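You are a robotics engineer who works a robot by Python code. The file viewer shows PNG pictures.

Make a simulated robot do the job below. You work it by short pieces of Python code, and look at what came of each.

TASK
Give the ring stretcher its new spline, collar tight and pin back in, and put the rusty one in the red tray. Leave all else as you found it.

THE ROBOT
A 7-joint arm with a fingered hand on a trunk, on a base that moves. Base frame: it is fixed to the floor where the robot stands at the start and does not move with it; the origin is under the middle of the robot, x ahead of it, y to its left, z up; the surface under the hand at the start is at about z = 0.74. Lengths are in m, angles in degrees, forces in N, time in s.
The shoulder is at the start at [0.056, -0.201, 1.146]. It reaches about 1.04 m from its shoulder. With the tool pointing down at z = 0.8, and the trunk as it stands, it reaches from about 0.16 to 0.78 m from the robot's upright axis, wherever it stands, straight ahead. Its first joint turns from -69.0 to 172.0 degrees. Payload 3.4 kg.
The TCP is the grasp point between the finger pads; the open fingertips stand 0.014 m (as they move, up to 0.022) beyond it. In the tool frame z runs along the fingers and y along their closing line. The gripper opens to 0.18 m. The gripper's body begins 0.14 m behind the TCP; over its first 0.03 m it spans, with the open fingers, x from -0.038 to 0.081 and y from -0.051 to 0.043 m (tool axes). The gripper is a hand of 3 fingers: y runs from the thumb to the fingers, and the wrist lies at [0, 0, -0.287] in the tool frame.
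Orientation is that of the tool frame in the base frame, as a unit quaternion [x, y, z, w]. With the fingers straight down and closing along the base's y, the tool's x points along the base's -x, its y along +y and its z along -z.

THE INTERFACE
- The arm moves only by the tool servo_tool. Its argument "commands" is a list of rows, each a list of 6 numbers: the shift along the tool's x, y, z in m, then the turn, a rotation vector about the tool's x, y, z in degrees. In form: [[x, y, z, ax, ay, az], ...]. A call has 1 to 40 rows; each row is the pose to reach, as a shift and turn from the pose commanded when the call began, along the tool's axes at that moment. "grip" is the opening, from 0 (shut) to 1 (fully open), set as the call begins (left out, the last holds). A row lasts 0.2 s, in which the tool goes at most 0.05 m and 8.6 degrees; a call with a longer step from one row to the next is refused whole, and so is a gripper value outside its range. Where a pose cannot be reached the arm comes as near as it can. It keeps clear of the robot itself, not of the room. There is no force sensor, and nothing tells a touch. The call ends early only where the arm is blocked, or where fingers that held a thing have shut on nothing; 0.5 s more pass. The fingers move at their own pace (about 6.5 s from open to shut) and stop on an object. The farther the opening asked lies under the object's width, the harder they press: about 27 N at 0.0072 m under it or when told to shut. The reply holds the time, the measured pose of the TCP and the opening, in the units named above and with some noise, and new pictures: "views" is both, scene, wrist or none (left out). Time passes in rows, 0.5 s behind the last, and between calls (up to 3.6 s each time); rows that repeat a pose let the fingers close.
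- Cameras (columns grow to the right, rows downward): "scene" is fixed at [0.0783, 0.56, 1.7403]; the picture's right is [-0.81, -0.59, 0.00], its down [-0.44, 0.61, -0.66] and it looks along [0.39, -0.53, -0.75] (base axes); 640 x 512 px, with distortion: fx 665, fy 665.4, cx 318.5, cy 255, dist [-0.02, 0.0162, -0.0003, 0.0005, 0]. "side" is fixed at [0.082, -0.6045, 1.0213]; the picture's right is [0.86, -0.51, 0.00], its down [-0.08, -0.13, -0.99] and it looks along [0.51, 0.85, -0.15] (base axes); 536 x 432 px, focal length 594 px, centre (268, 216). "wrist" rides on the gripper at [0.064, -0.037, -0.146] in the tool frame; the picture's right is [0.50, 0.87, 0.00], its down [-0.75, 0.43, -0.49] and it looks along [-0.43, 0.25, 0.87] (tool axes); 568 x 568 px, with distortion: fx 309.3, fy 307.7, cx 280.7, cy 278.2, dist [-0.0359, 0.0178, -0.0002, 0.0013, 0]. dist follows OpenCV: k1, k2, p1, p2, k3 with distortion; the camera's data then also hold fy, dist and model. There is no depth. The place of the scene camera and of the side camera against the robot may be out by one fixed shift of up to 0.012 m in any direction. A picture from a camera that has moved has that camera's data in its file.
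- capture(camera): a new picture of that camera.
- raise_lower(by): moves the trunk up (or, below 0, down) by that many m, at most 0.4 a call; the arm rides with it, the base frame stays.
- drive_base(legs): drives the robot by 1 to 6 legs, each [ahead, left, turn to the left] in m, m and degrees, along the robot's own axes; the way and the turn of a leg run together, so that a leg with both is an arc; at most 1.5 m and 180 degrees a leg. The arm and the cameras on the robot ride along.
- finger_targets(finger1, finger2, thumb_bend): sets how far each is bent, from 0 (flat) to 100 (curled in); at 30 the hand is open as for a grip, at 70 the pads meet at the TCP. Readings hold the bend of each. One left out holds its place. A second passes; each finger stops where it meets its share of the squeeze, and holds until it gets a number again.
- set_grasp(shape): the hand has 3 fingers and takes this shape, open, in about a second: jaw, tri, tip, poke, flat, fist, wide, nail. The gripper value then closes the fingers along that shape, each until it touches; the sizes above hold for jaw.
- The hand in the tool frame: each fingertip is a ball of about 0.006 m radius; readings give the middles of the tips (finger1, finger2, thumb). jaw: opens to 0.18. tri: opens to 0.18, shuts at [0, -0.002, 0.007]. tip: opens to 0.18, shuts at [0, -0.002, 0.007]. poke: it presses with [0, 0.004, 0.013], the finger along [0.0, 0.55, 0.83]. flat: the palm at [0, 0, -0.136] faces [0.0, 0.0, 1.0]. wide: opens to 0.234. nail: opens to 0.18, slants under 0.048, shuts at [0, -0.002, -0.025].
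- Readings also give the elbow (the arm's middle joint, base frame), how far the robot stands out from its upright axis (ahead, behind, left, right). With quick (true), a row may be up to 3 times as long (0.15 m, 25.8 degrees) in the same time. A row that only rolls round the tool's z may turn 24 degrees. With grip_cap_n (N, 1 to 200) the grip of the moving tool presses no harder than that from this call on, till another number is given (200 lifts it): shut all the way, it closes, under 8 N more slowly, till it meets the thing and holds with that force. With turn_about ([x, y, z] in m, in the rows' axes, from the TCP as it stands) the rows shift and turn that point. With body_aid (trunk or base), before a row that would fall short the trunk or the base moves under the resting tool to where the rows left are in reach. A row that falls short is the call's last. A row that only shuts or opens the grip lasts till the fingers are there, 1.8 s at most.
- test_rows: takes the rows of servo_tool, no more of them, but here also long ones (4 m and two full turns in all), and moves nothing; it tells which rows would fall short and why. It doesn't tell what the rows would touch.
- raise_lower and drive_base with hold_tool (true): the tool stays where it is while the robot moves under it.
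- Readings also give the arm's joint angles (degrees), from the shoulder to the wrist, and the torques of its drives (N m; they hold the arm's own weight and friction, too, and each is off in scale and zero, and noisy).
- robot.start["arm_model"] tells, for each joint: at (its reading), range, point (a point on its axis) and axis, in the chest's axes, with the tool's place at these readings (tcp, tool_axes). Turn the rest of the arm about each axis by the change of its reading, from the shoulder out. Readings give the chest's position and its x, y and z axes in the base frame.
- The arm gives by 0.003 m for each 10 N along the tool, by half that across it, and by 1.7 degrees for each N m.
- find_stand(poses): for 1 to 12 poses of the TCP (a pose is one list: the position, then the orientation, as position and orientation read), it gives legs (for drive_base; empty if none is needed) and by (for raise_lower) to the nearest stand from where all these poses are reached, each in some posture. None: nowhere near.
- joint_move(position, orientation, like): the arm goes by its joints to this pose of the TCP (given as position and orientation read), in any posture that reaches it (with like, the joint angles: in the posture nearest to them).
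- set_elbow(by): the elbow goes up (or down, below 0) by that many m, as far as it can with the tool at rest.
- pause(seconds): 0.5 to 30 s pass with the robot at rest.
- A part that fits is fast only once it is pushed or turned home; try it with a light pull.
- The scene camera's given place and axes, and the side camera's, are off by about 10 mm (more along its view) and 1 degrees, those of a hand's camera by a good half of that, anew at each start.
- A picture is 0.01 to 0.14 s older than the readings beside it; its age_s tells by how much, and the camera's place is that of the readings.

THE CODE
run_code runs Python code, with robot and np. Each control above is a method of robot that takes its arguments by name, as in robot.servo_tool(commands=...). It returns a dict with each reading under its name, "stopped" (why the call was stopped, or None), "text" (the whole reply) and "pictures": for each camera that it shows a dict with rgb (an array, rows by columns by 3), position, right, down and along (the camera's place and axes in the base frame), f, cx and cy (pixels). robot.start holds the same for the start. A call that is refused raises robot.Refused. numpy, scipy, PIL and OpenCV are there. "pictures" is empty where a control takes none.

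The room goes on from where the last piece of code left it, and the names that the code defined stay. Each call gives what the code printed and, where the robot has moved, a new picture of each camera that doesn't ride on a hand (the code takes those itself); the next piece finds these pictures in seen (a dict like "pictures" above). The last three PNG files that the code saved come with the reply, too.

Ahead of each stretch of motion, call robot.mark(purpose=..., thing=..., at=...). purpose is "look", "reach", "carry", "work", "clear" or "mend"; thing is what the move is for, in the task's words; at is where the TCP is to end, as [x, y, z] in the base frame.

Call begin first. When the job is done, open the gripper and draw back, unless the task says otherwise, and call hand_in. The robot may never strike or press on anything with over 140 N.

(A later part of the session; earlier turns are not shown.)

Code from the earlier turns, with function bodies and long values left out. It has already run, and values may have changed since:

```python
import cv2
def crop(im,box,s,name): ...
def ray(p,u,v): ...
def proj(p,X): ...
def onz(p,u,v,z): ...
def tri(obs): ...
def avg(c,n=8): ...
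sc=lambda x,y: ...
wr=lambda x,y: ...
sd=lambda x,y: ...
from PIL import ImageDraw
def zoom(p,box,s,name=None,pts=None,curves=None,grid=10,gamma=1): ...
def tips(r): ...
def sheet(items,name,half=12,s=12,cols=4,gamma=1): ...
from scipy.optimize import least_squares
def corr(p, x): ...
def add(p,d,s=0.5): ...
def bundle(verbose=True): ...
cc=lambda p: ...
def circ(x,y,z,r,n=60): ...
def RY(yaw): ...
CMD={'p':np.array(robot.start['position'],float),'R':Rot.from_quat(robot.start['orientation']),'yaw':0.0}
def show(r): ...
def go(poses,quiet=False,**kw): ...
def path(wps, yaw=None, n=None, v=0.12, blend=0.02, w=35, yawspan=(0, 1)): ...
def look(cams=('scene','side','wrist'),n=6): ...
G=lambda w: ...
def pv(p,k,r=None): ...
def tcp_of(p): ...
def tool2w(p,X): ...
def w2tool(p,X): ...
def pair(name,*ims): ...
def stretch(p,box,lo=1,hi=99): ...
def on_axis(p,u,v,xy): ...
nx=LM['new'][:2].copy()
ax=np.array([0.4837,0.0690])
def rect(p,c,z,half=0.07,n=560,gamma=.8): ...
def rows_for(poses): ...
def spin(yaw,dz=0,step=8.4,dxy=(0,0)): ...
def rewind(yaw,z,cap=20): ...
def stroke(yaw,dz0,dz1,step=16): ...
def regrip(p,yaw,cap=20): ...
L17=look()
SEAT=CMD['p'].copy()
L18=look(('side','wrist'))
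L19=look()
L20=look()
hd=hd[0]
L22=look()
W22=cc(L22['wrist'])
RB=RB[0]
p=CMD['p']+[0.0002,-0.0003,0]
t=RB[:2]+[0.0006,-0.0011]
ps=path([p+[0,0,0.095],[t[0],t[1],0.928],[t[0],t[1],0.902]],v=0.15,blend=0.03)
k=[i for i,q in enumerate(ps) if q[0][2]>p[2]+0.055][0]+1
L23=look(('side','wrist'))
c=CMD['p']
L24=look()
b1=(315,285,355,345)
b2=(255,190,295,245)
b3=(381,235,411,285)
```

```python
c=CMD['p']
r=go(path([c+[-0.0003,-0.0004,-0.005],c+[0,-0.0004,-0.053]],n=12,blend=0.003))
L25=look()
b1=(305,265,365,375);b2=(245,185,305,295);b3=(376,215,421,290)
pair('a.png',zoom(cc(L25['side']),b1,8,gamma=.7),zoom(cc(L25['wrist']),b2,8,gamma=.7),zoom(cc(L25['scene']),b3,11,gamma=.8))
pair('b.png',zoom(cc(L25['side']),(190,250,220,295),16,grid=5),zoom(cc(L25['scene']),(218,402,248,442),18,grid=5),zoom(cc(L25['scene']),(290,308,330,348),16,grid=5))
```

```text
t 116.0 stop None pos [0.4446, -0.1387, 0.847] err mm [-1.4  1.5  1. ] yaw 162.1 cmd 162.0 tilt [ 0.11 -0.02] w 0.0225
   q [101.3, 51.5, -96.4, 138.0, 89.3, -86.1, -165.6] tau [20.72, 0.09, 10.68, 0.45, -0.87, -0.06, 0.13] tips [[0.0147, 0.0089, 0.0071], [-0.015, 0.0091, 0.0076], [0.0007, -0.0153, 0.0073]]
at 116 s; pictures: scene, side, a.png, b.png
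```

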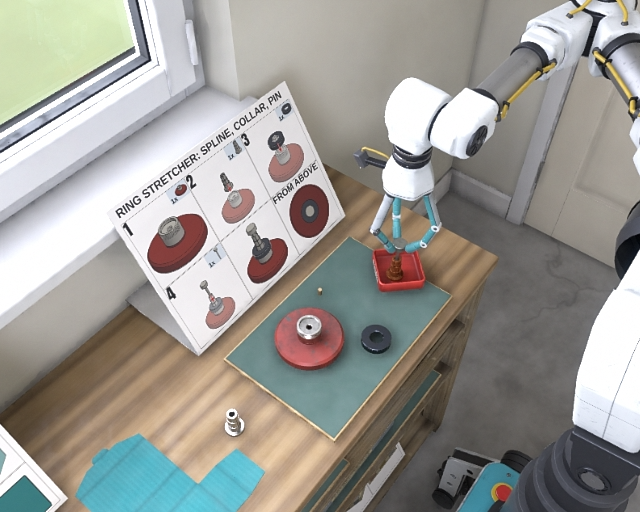

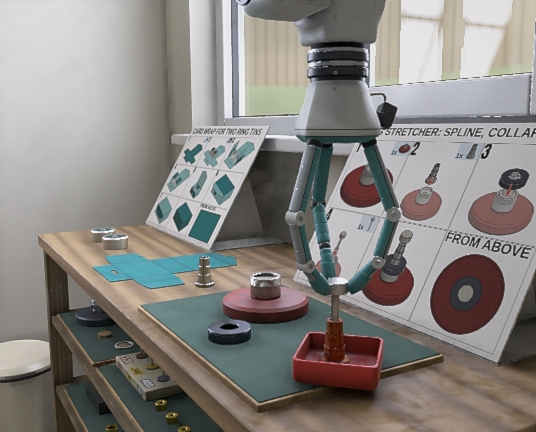

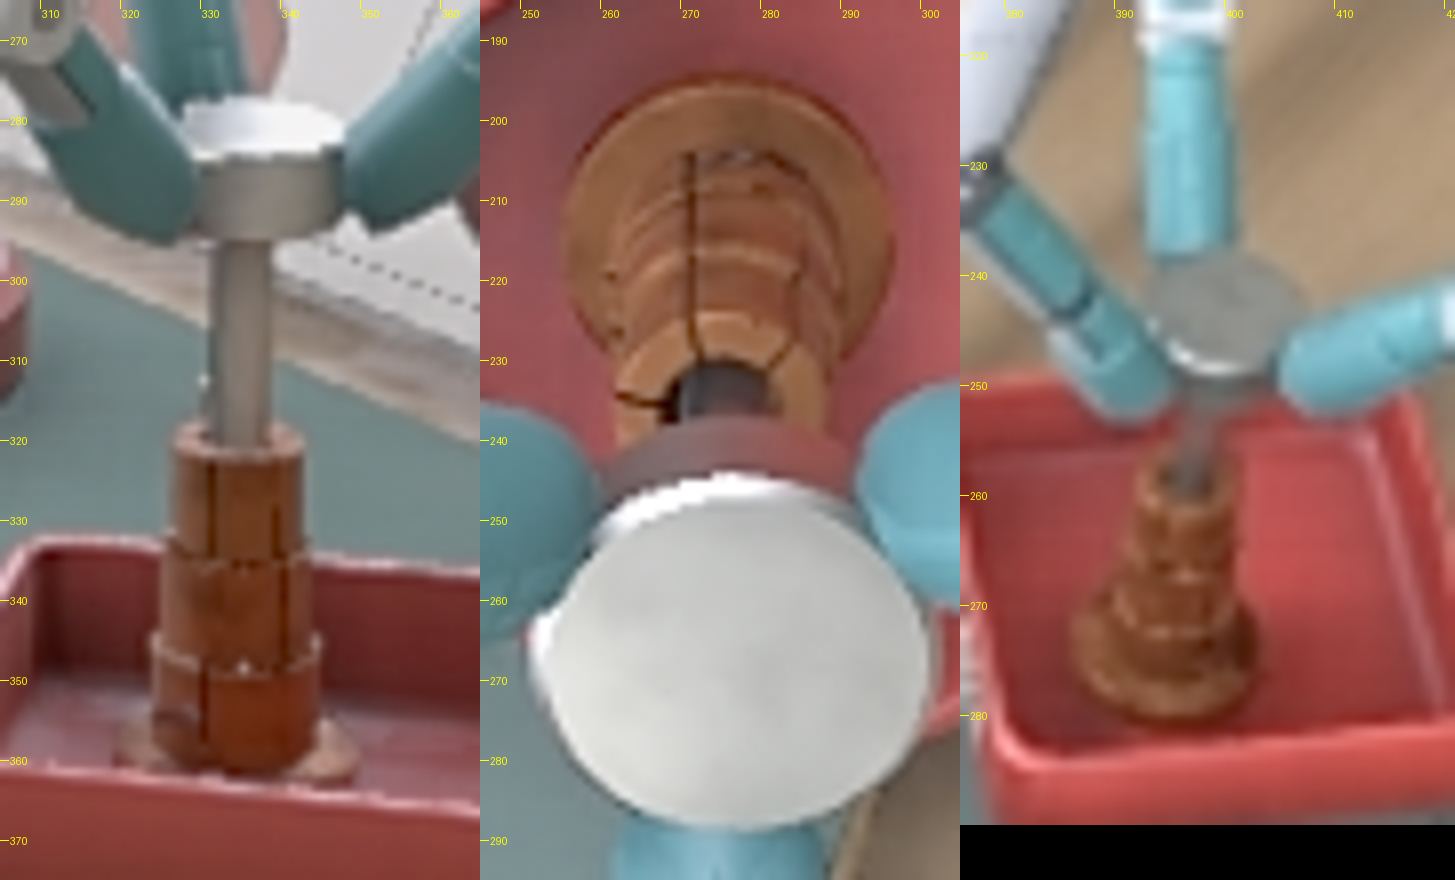

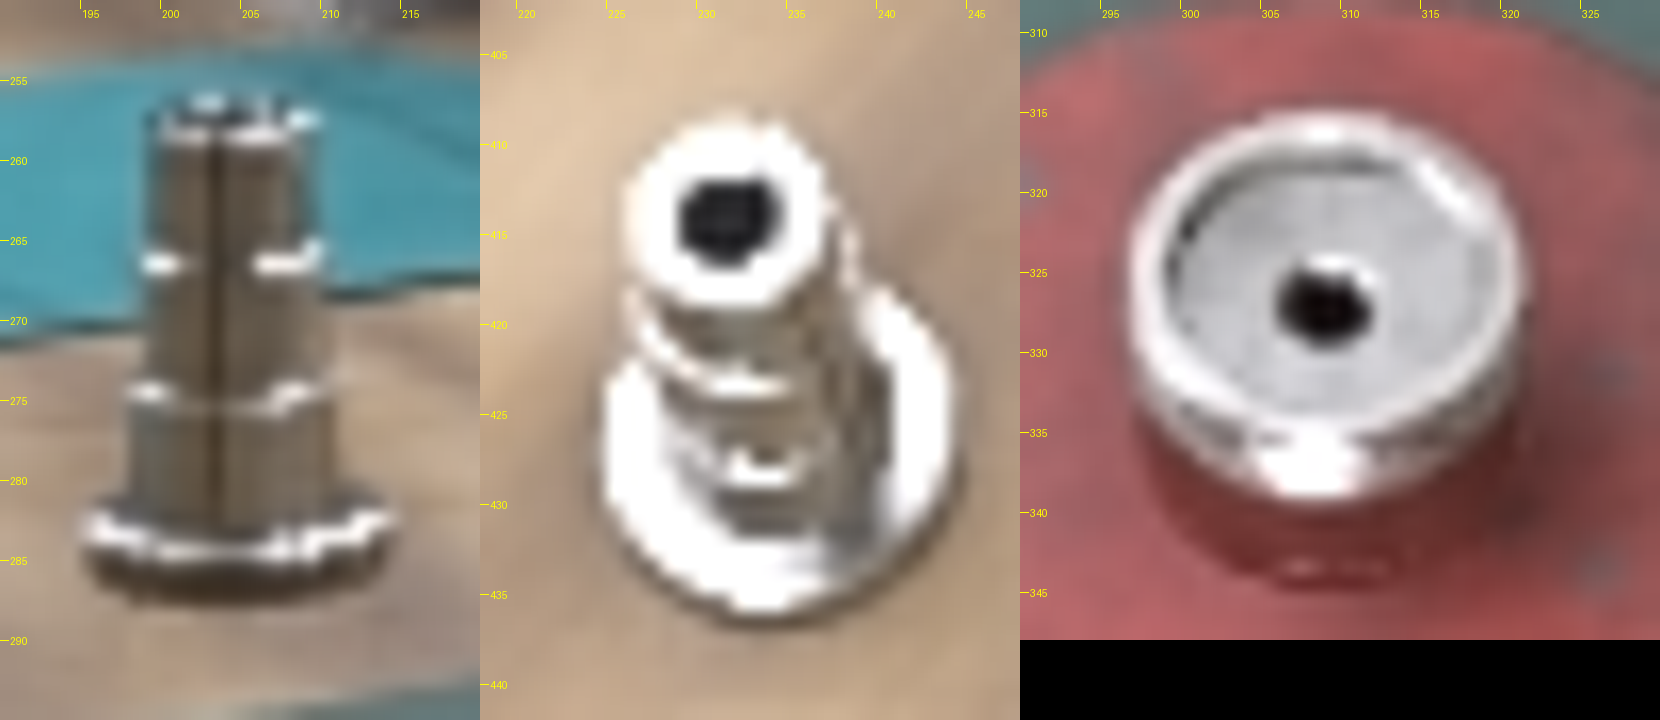

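```python
PARK2=CMD['p'].copy()
robot.mark(purpose='clear',thing='pin',at=[float(v) for v in PARK2+[0,0,0.04]])
r=go([(PARK2,162)],grip=G(0.04),quiet=True)
robot.mark(purpose='reach',thing='new spline',at=[float(nx[0]),float(nx[1]),0.788])
t=[0.4843,0.2648]
r=go(path([PARK2+[0,0,0.055],[t[0],t[1],0.85],[t[0],t[1],0.7865]],yaw=168,v=0.18,blend=0.035,yawspan=(0.3,0.9)))
L26=look()
pair('a.png',zoom(cc(L26['side']),(175,225,235,295),10,gamma=.7),zoom(cc(L26['wrist']),(215,185,335,315),6,gamma=.9))
```

```text
t 122.3 stop None pos [0.4832, 0.2664, 0.7881] err mm [-1.1  1.6  1.6] yaw 167.9 cmd 168.0 tilt [ 0.1  -0.13] w 0.0404
   q [95.7, -11.5, -99.0, 85.9, 89.1, -81.4, -160.4] tau [27.18, 0.03, 11.84, 0.82, -0.84, -0.02, 0.14] tips [[0.023, 0.0128, 0.0082], [-0.023, 0.0127, 0.0074], [0.0002, -0.0261, 0.0082]]
at 122 s; pictures: scene, side, a.png
```

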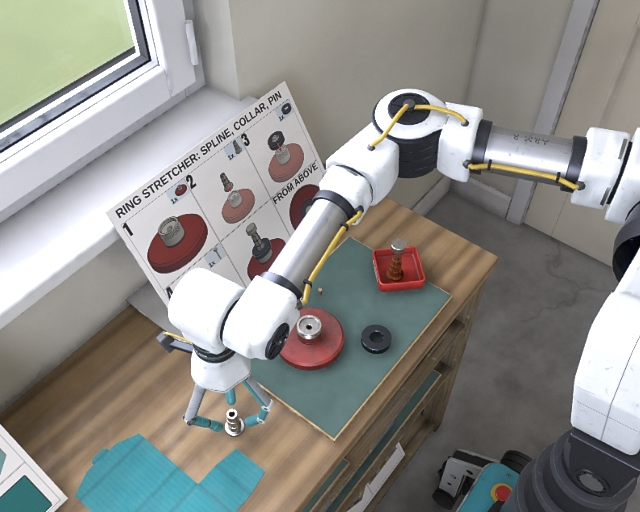

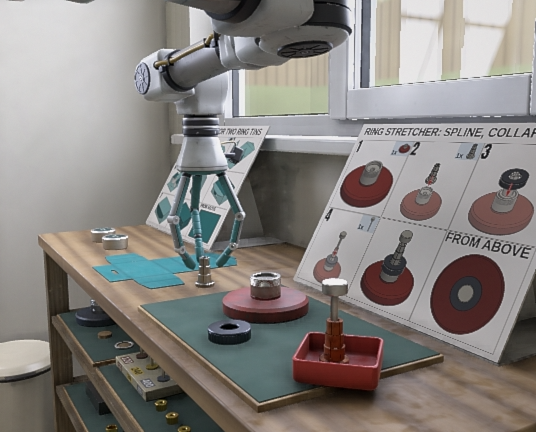

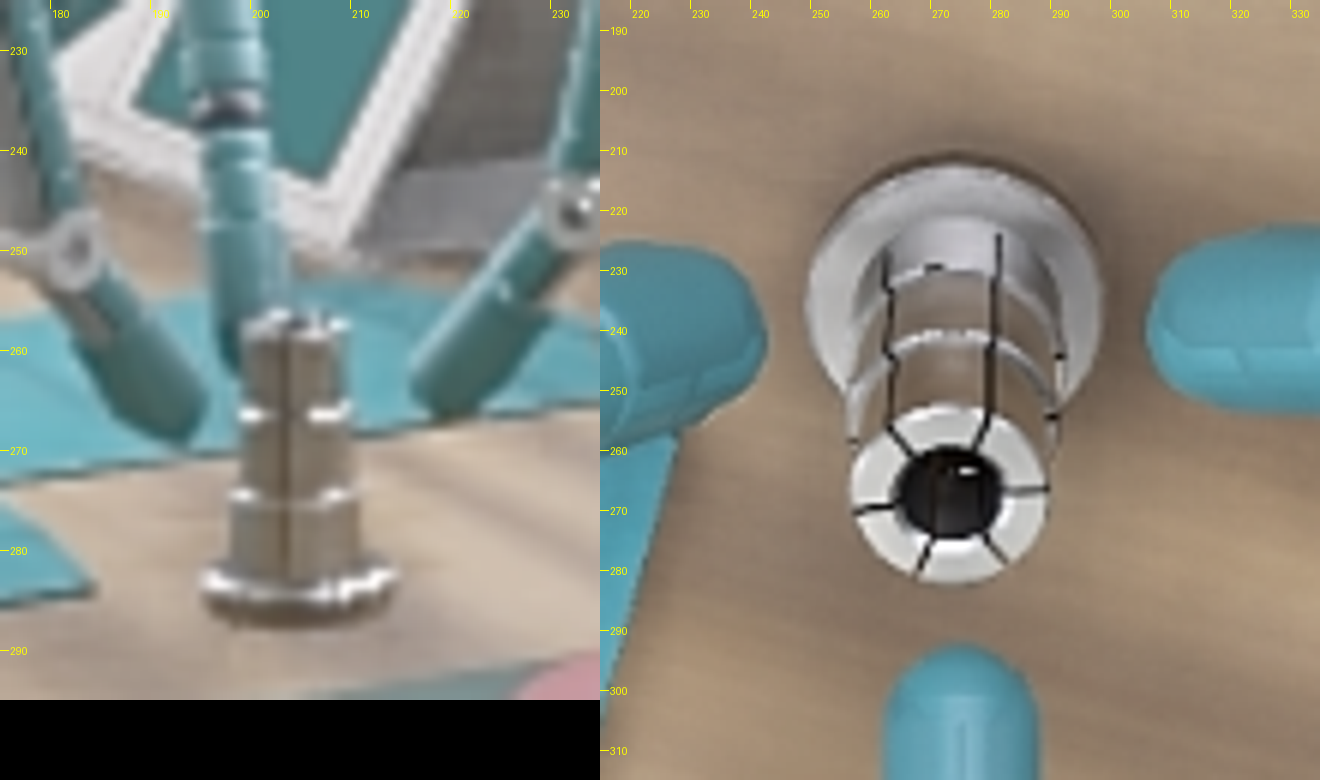

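```python
p=CMD['p']+[-0.0003,0.0006,0]
r=go([(p,168)]*6,grip=0,grip_cap_n=12)
assert 0.011<r['grip_width']<0.019
robot.mark(purpose='carry',thing='new spline',at=[float(ax[0]),float(ax[1]),0.8425])
r=go(path([p+[0,0,0.088],SEAT+[0,0,0.035],SEAT+[0,-0.0002,0.0075]],v=0.13,blend=0.03))
L27=look()
pair('a.png',zoom(cc(L27['side']),(240,230,290,295),12,gamma=.8,grid=5),zoom(cc(L27['wrist']),(235,190,315,290),8,gamma=1,grid=5))
pair('b.png',zoom(cc(L18['side']),(240,230,290,295),12,gamma=.8,grid=5),zoom(cc(L18['wrist']),(235,190,315,290),8,gamma=1,grid=5))
pair('c.png',zoom(cc(L27['scene']),(290,300,330,348),16,grid=5),zoom(cc(L17['scene']),(290,300,330,348),16,grid=5))
```

```text
t 124.8 stop None pos [0.4832, 0.2673, 0.7873] err mm [-0.8  1.9  0.8] yaw 167.9 cmd 168 tilt [ 0.1  -0.13] w 0.0162
   q [95.6, -11.6, -99.0, 85.7, 89.1, -81.3, -160.5] tau [27.31, -0.09, 12.32, 0.37, -0.84, 0.04, 0.09] tips [[0.0109, 0.006, 0.0076], [-0.0099, 0.0064, 0.0066], [0.0, -0.0119, 0.0056]]
t 128.5 stop None pos [0.4851, 0.0701, 0.8507] err mm [-0.2  1.1  1.4] yaw 167.9 cmd 168.0 tilt [ 0.1  -0.13] w 0.0155
   q [101.5, 18.1, -95.3, 116.2, 91.9, -84.9, -160.2] tau [26.67, -0.1, 12.52, -0.44, -0.95, 0.09, 0.1] tips [[0.0097, 0.0055, 0.0066], [-0.0099, 0.0064, 0.0066], [-0.0001, -0.0125, 0.0068]]
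at 128 s; pictures: scene, side, a.png, b.png, c.png
```

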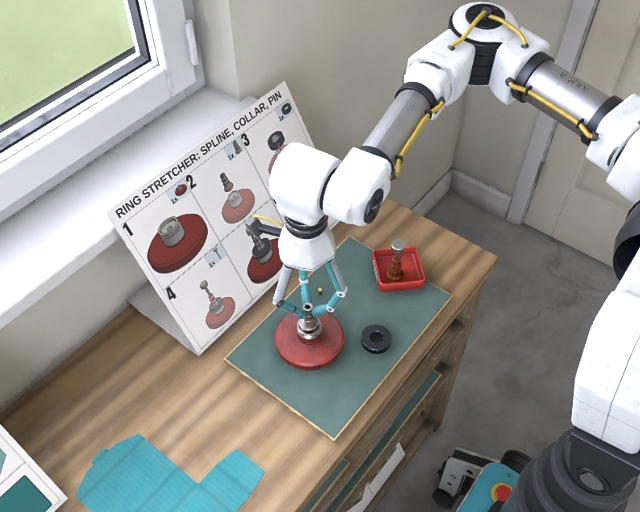

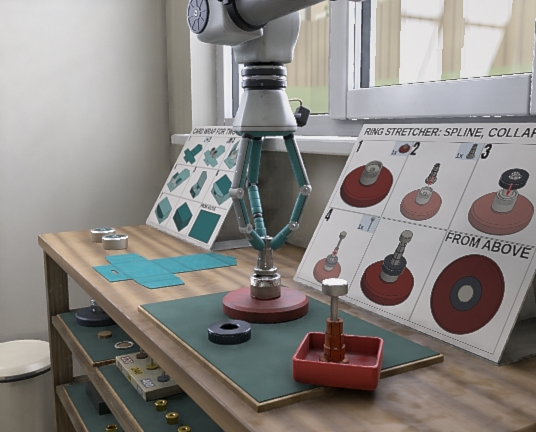

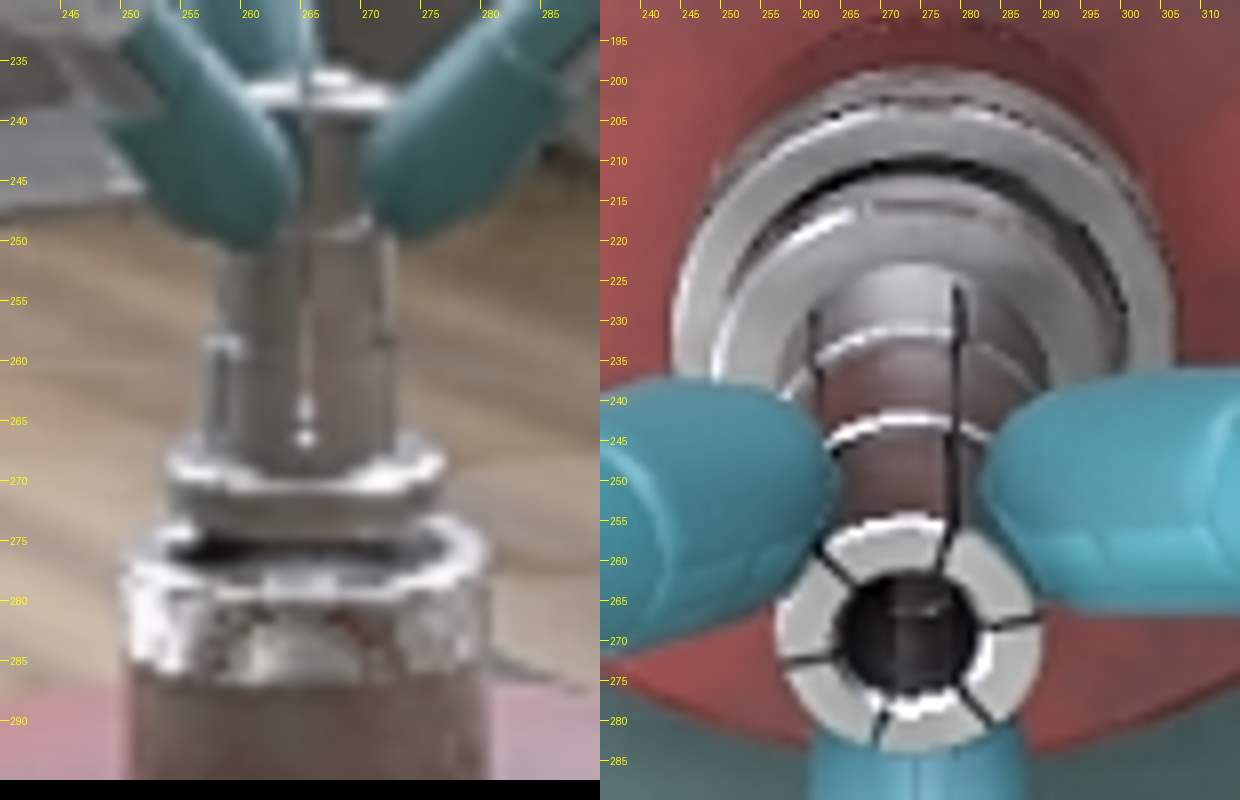

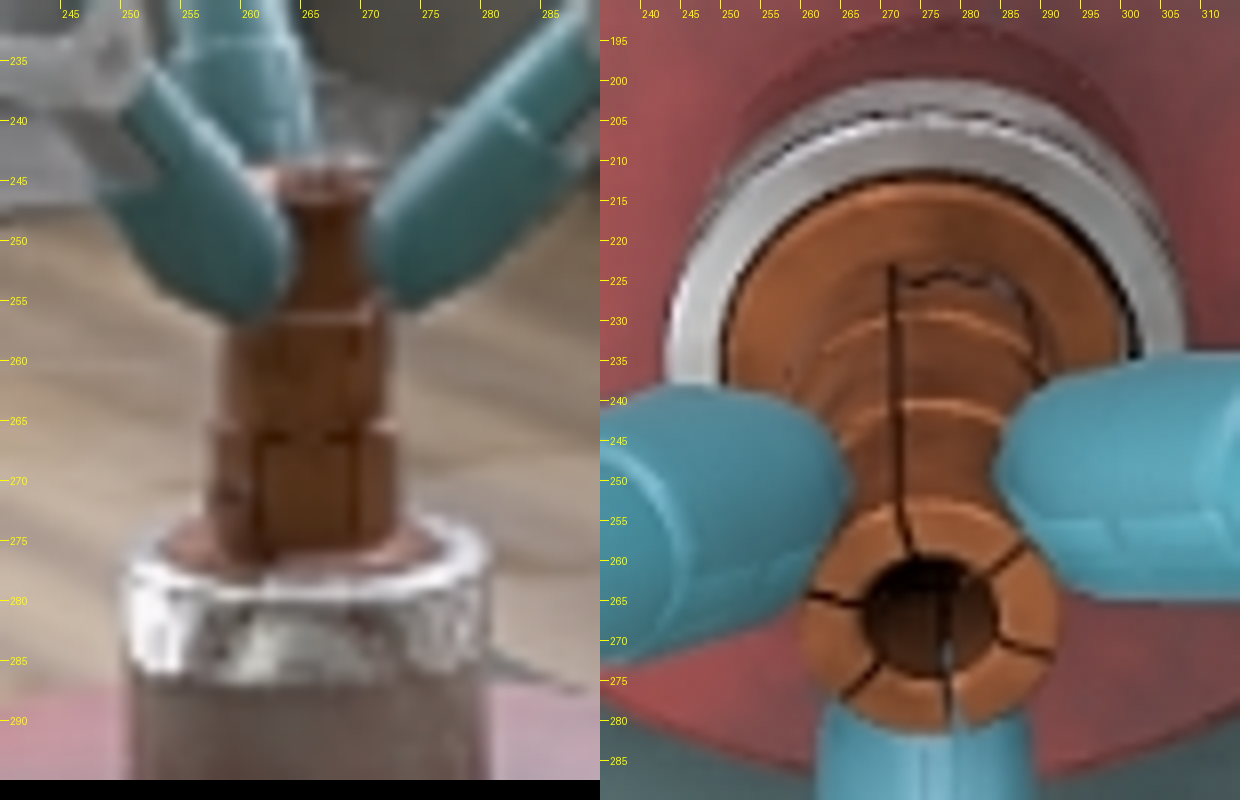

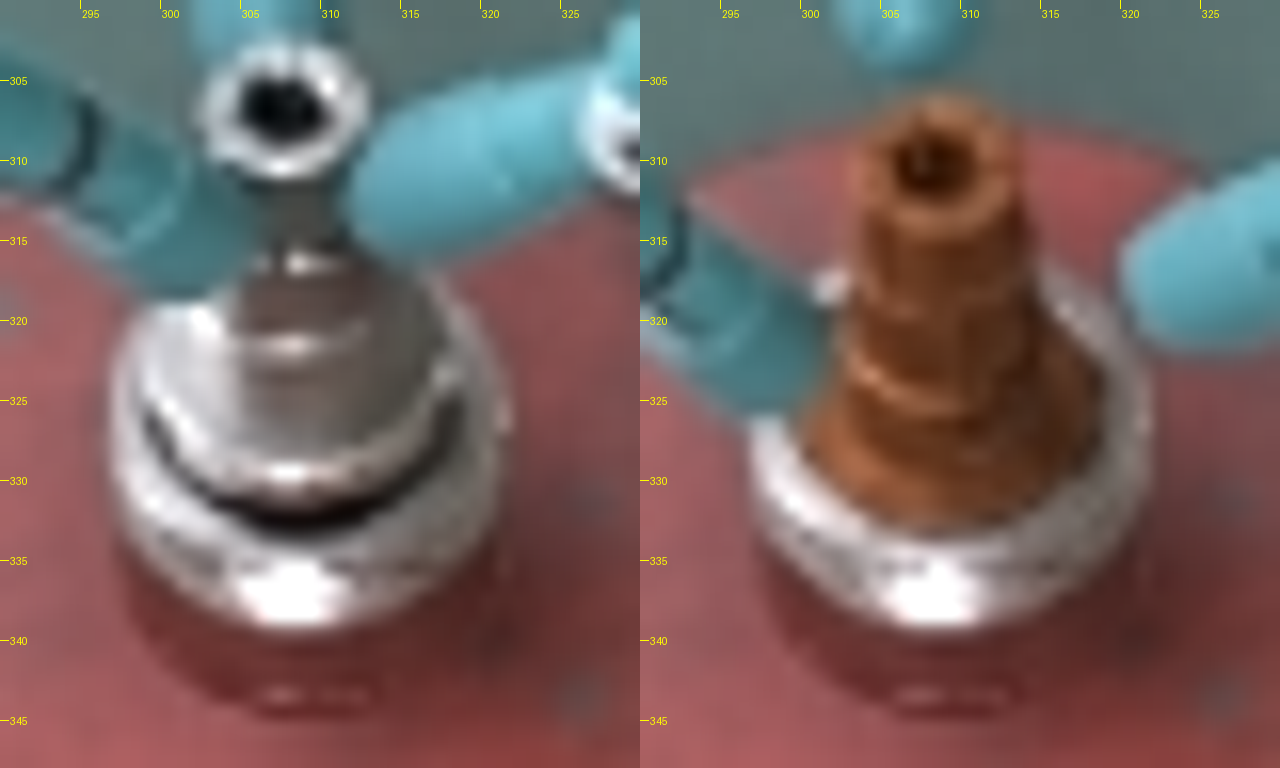

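```python
r=go(path([CMD['p']+[-0.0004,-0.0009,-0.004]],n=3))
L28=look()
pair('a.png',zoom(cc(L28['side']),(240,230,290,295),11,gamma=.8,grid=5),zoom(cc(L28['wrist']),(235,190,315,290),8,gamma=1,grid=5),zoom(cc(L28['scene']),(294,300,326,348),14,grid=5))
```

```text
t 129.4 stop None pos [0.4862, 0.0694, 0.8467] err mm [1.3 1.3 1.4] yaw 167.9 cmd 168.0 tilt [ 0.1  -0.13] w 0.0155
   q [101.1, 18.4, -95.6, 116.4, 91.4, -84.7, -160.1] tau [27.21, 0.89, 12.42, 0.25, -0.94, 0.05, 0.06] tips [[0.0097, 0.0055, 0.0066], [-0.0099, 0.0064, 0.0066], [-0.0001, -0.0125, 0.0068]]
at 129 s; pictures: scene, side, a.png
```

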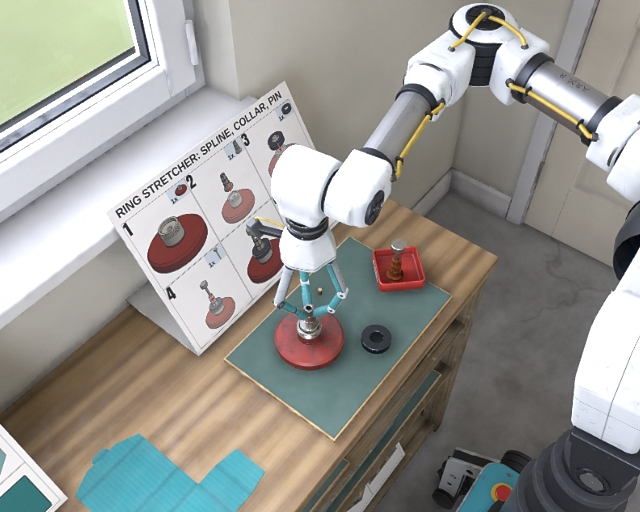

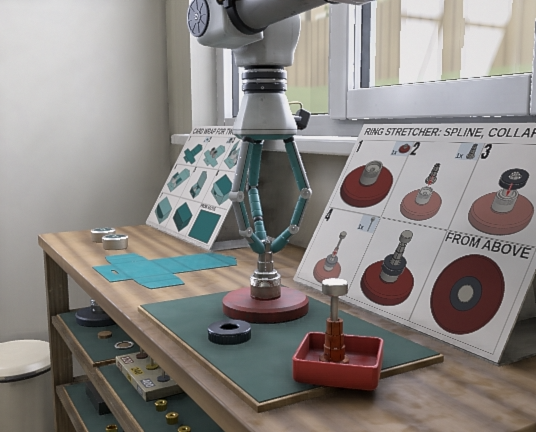

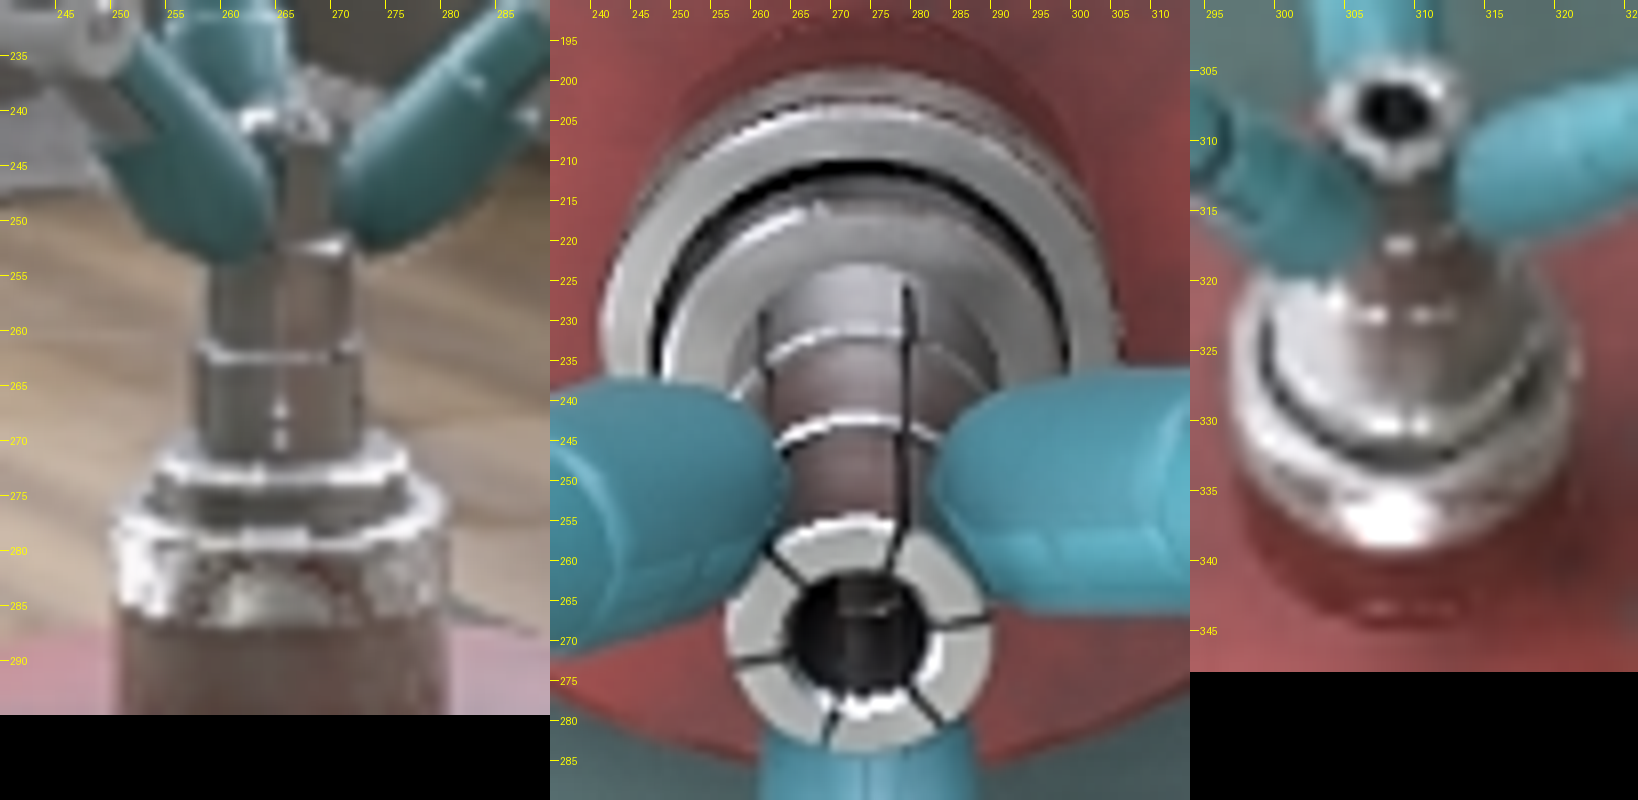

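```python
r=go(path([CMD['p']+[0,0.0001,-0.0065]],n=4))
L29=look()
pair('a.png',zoom(cc(L29['side']),(240,230,290,295),11,gamma=.8,grid=5),zoom(cc(L29['wrist']),(235,190,315,290),8,gamma=1,grid=5),zoom(cc(L29['scene']),(294,300,326,348),14,grid=5))
pair('b.png',zoom(cc(L29['side']),(200,310,260,350),12,gamma=.7,grid=5),zoom(cc(L29['scene']),(355,318,397,360),14,grid=5,gamma=.7))
```

```text
t 130.4 stop None pos [0.4861, 0.0707, 0.8438] err mm [1.2 2.5 5. ] yaw 168.1 cmd 168.0 tilt [0.24 0.09] w 0.0157
   q [100.7, 18.3, -95.8, 116.4, 90.8, -84.4, -160.1] tau [22.33, 1.32, 8.95, 1.09, 0.06, -0.16, 0.08] tips [[0.0101, 0.0055, 0.0064], [-0.0102, 0.0052, 0.0064], [0.0002, -0.0128, 0.0072]]
at 130 s; pictures: scene, side, a.png, b.png
```

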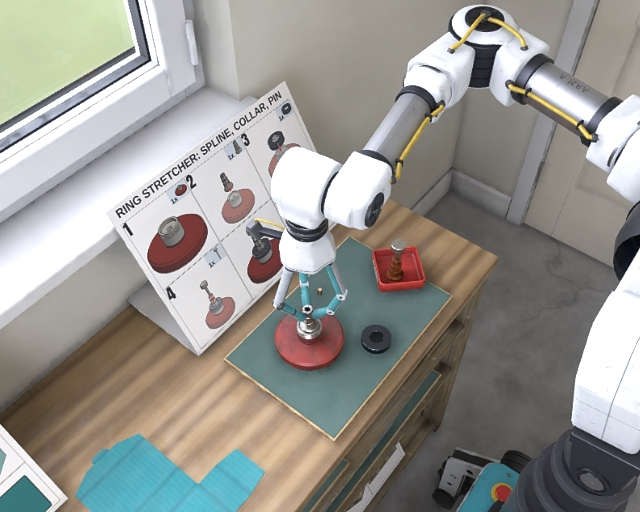

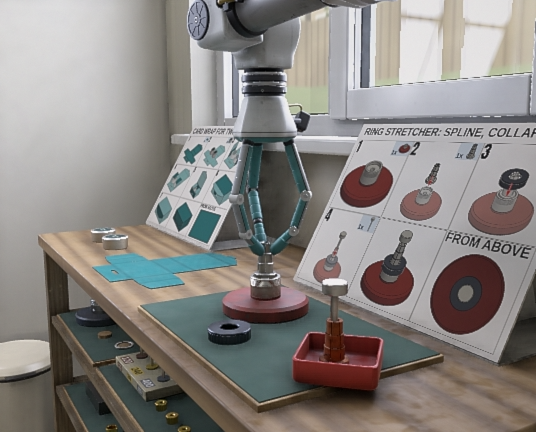

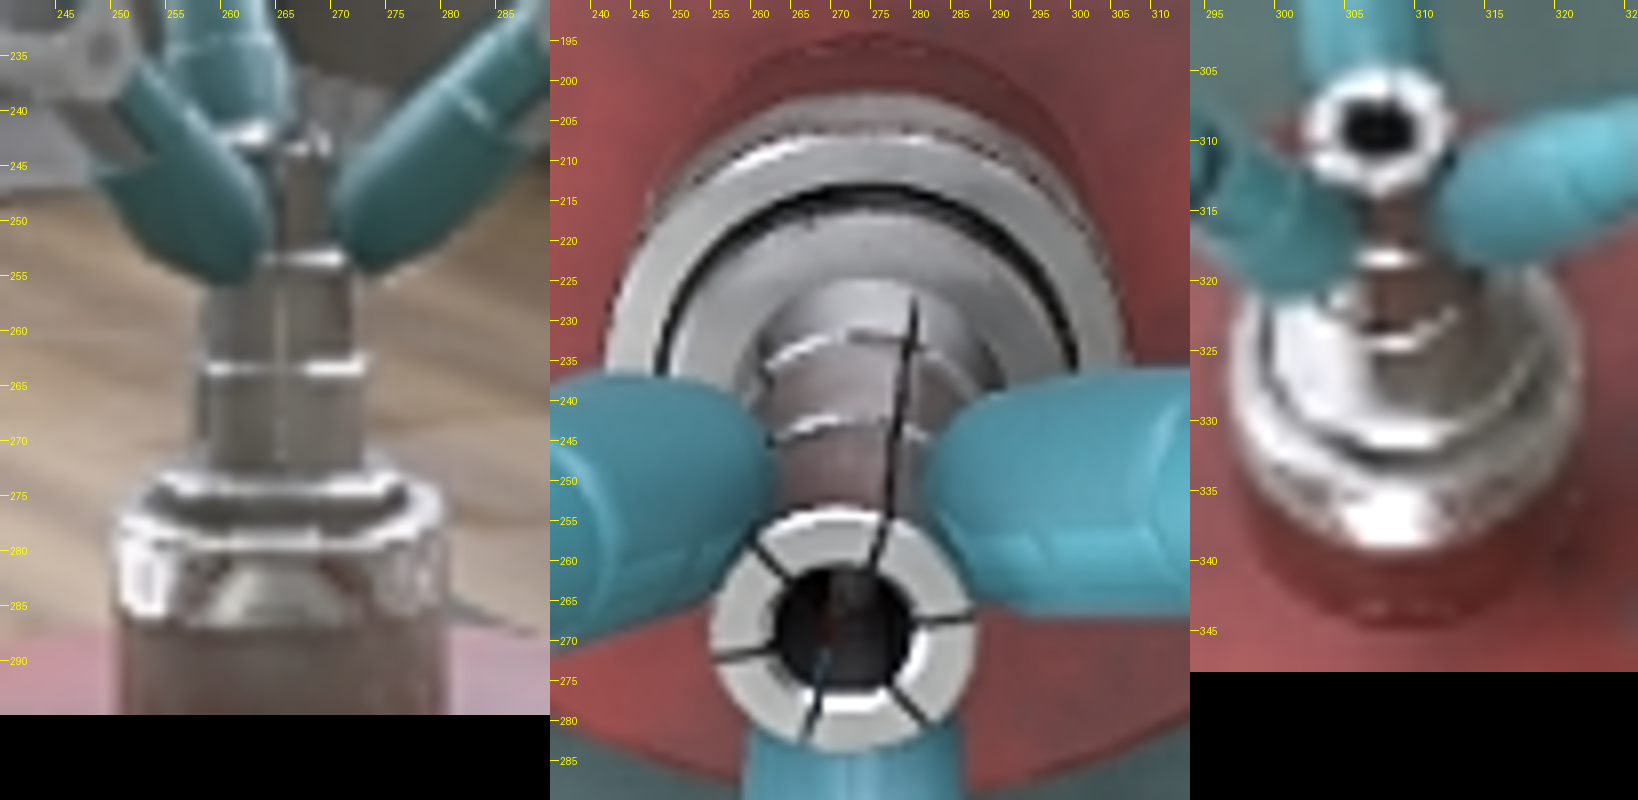

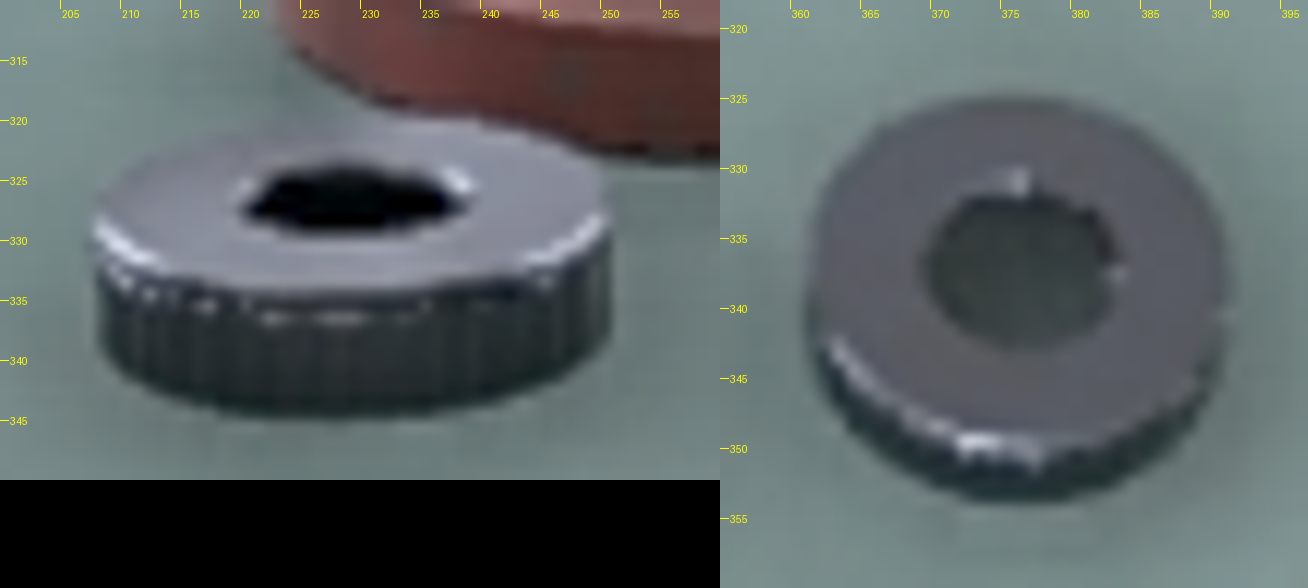

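```python
robot.mark(purpose='mend',thing='new spline',at=[float(ax[0]),float(ax[1]),0.8425])
r=go(path([CMD['p']+[0.0011,0.0012,0.003]],n=3))
L30=look()
def v3(L,name='a.png'):
    pair(name,zoom(cc(L['side']),(240,230,290,295),11,gamma=.8,grid=5),zoom(cc(L['wrist']),(235,190,315,290),8,gamma=1,grid=5),zoom(cc(L['scene']),(294,300,326,348),14,grid=5))
v3(L30)
```

```text
t 131.3 stop None pos [0.4852, 0.0712, 0.8439] err mm [-0.8  1.8  2.1] yaw 168.0 cmd 168.0 tilt [ 0.1  -0.13] w 0.0158
   q [100.8, 18.1, -95.7, 116.2, 91.1, -84.6, -160.1] tau [25.7, -0.19, 11.31, 0.23, -0.43, -0.13, 0.11] tips [[0.0101, 0.0055, 0.0064], [-0.0102, 0.0052, 0.0064], [0.0002, -0.0128, 0.0072]]
at 131 s; pictures: scene, side, a.png
```

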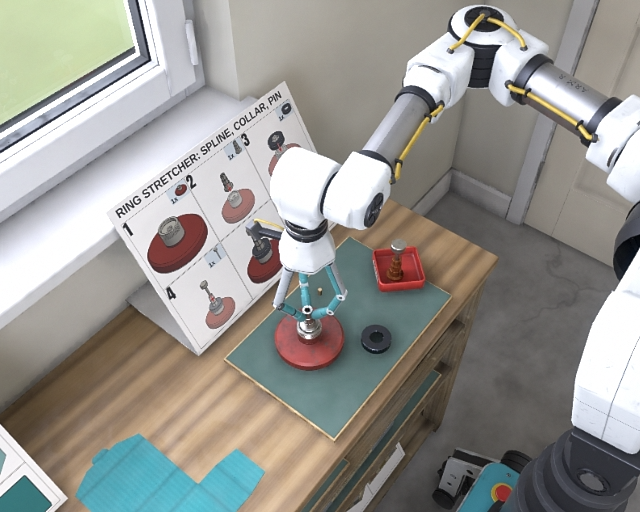

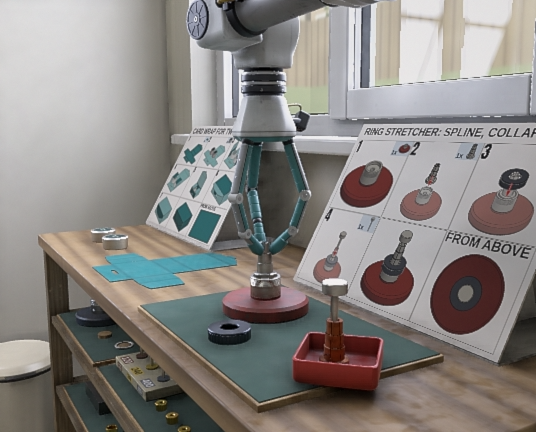

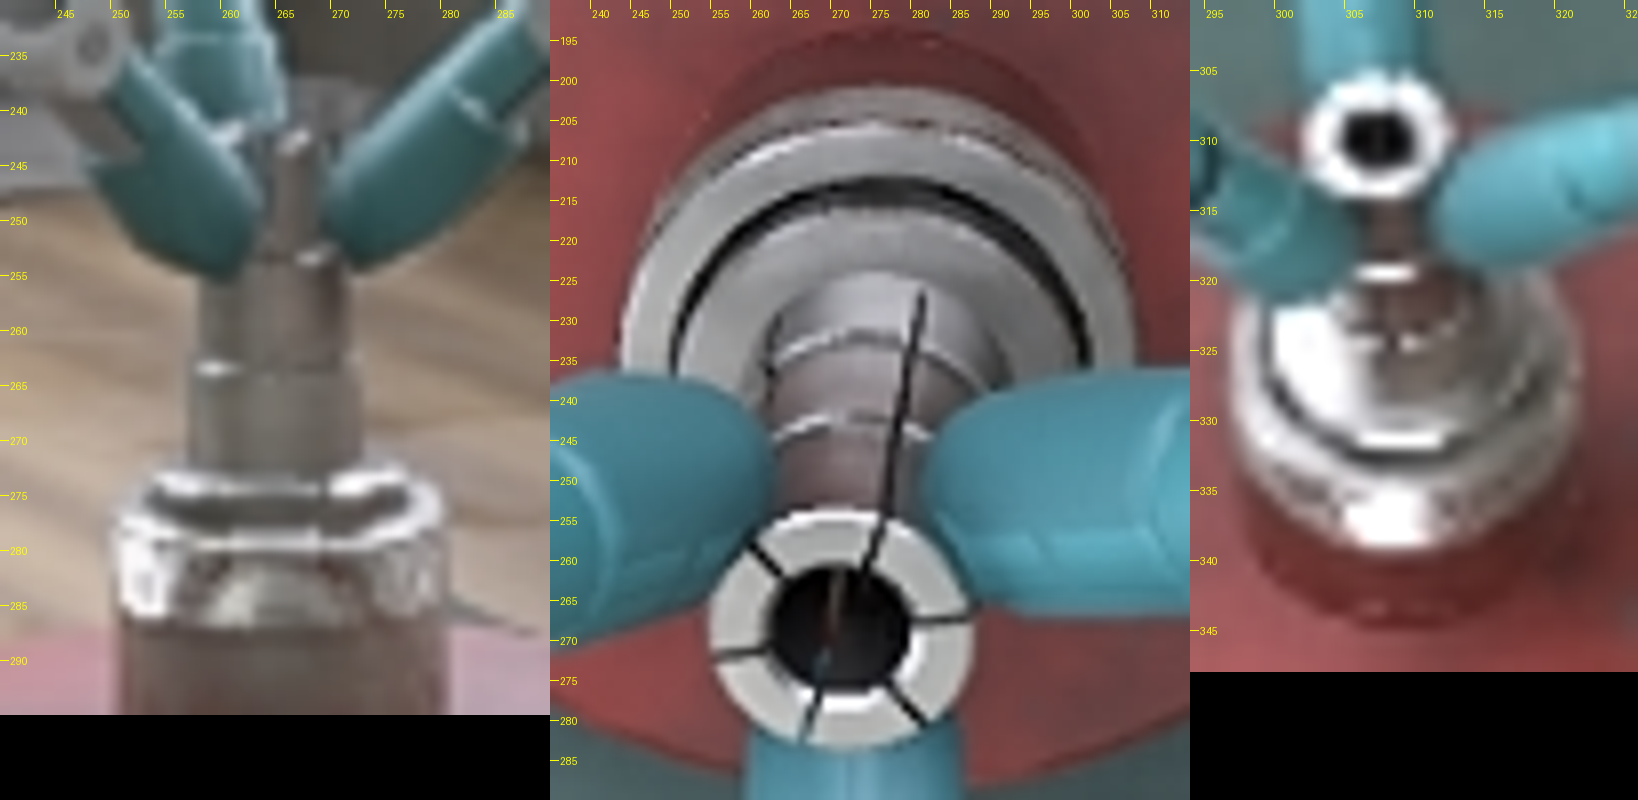

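```python
def polar(p,c,z,r0=0.009,r1=0.023,nr=280,na=720):
    a=np.radians(np.arange(na)*360/na-162); rr=np.linspace(r1,r0,nr)
    X=np.stack([c[0]+rr[:,None]*np.cos(a),c[1]+rr[:,None]*np.sin(a),np.full((nr,na),z)],-1).reshape(-1,3)
    uv=(proj(p,X)-.5).reshape(nr,na,2).astype(np.float32)
    return cv2.remap(p['rgb'],uv[...,0],uv[...,1],cv2.INTER_CUBIC),a,rr
from scipy.ndimage import gaussian_filter
def fitedge(p,c,z,r0,r1,a0,a1,sign,rfix=None,it=3):
    c=np.array(c,float)
    for i in range(it):
        im,a,rr=polar(p,c,z,r0,r1,80)
        g=gaussian_filter(im.astype(float).mean(2),(2,3),order=(1,0))*sign   # sign +1: brighter going inward
        m=(np.degrees(a)>=a0)&(np.degrees(a)<=a1); re=rr[g.argmax(0)]
        pts=c+np.stack([re*np.cos(a),re*np.sin(a)],1)[m]
        s=least_squares(lambda x:(np.linalg.norm(pts-x[:2],axis=1)-(rfix or x[2]))*1e3,np.r_[c,(r0+r1)/2],loss='cauchy',f_scale=0.1,x_scale=1e-3)
        c=s.x[:2]
    return c,s.x[2],np.median(np.abs(s.fun))
ims=[]
for n,L in [('17',L17),('19',L19),('27',L27),('28',L28),('29',L29),('30',L30)]:
    w=cc(L['wrist'])
    c0={'17':(275.7,235),'19':(276.7,226),'27':(275.4,233.5),'28':(273.5,234.5),'29':(274.5,238),'30':(276.3,237)}[n]
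    c,rad,e=fitedge(w,onz(w,*c0,0.8005)[:2],0.8005,0.0155,0.018,-65,100,-1)
    print(n,np.round(c,4),round(rad,5),round(e,3),proj(w,[*c,0.8005])); L['post']=c
    ims.append(rect(w,c,0.8005,half=0.024,n=480,gamma=1))
    d=ImageDraw.Draw(ims[-1]); 
    for t in np.radians(np.arange(0,360,5)): d.point([(240+160*np.cos(t),240+160*np.sin(t))],fill='lime')
pair('a.png',*ims[:3]);pair('b.png',*ims[3:])
```

```text
17 [0.4828 0.0699] 0.01698 0.046 [[275.90761666 235.5526719 ]]
19 [0.4824 0.0691] 0.01712 0.035 [[276.41689536 225.53028489]]
27 [0.4838 0.0696] 0.01716 0.052 [[275.56195649 234.68663827]]
28 [0.484  0.0686] 0.01693 0.041 [[273.7075782  235.24081233]]
29 [0.4846 0.0693] 0.01689 0.028 [[274.73617004 238.49081978]]
30 [0.484  0.0689] 0.01697 0.043 [[276.30182951 237.6315052 ]]
at 131 s; pictures: a.png, b.png
```

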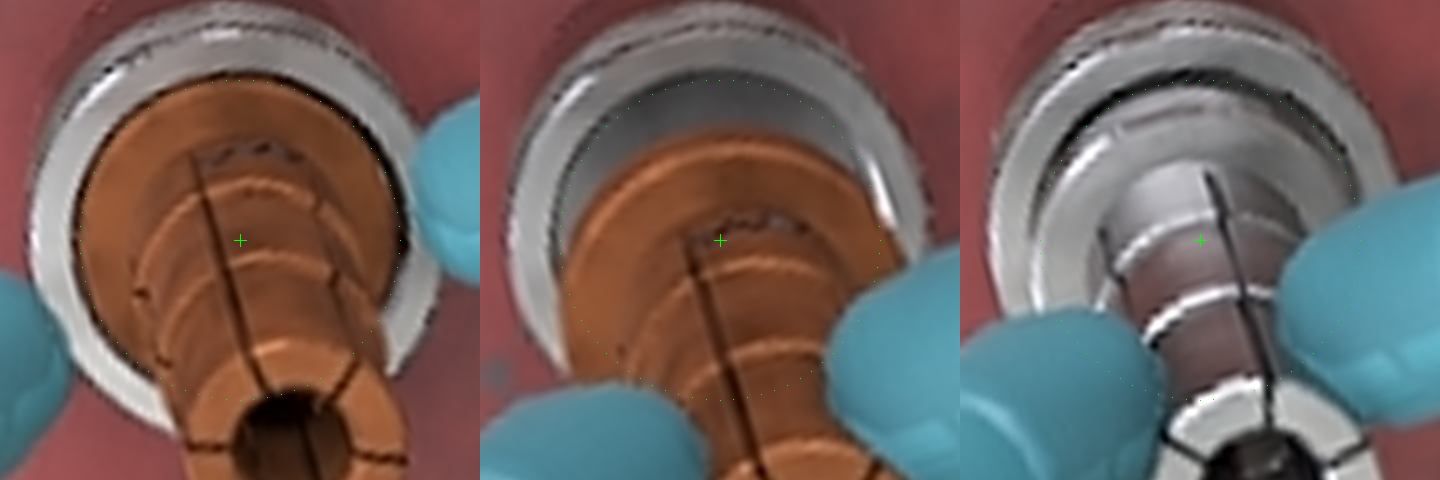

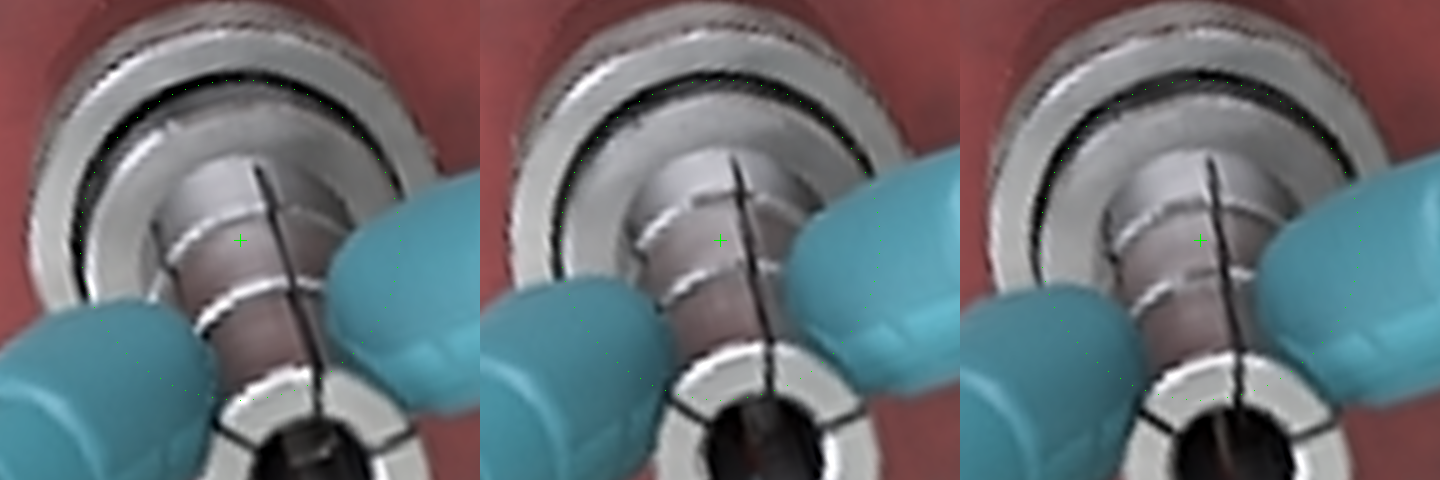

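```python
r=go(path([CMD['p']+[0.0006,0.0002,0.0012]],n=2))
L31=look()
v3(L31)
def rv(L):
    w=cc(L['wrist'])
    c,rad,e=fitedge(w,[0.484,0.069],0.8005,0.0152,0.0183,-65,100,-1,rfix=0.017,it=4)
    print(np.round(c,4),round(e,3),proj(w,[*c,0.8005])); L['post']=c
    return rect(w,c,0.8005,half=0.022,n=660,gamma=.7)
pair('b.png',rv(L30),rv(L31))
```

```text
t 131.7 stop None pos [0.4856, 0.0712, 0.8437] err mm [-1.   1.6  0.7] yaw 168.0 cmd 168.0 tilt [ 0.1  -0.13] w 0.0158
   q [100.8, 18.1, -95.7, 116.1, 91.0, -84.6, -160.1] tau [25.96, 0.08, 11.52, -0.04, -0.45, -0.12, 0.06] tips [[0.0101, 0.0055, 0.0064], [-0.0102, 0.0052, 0.0064], [0.0002, -0.0128, 0.0072]]
[0.484  0.0689] 0.042 [[276.29500338 237.68248774]]
[0.4839 0.0688] 0.031 [[276.17567932 238.40500255]]
at 132 s; pictures: scene, side, a.png, b.png
```

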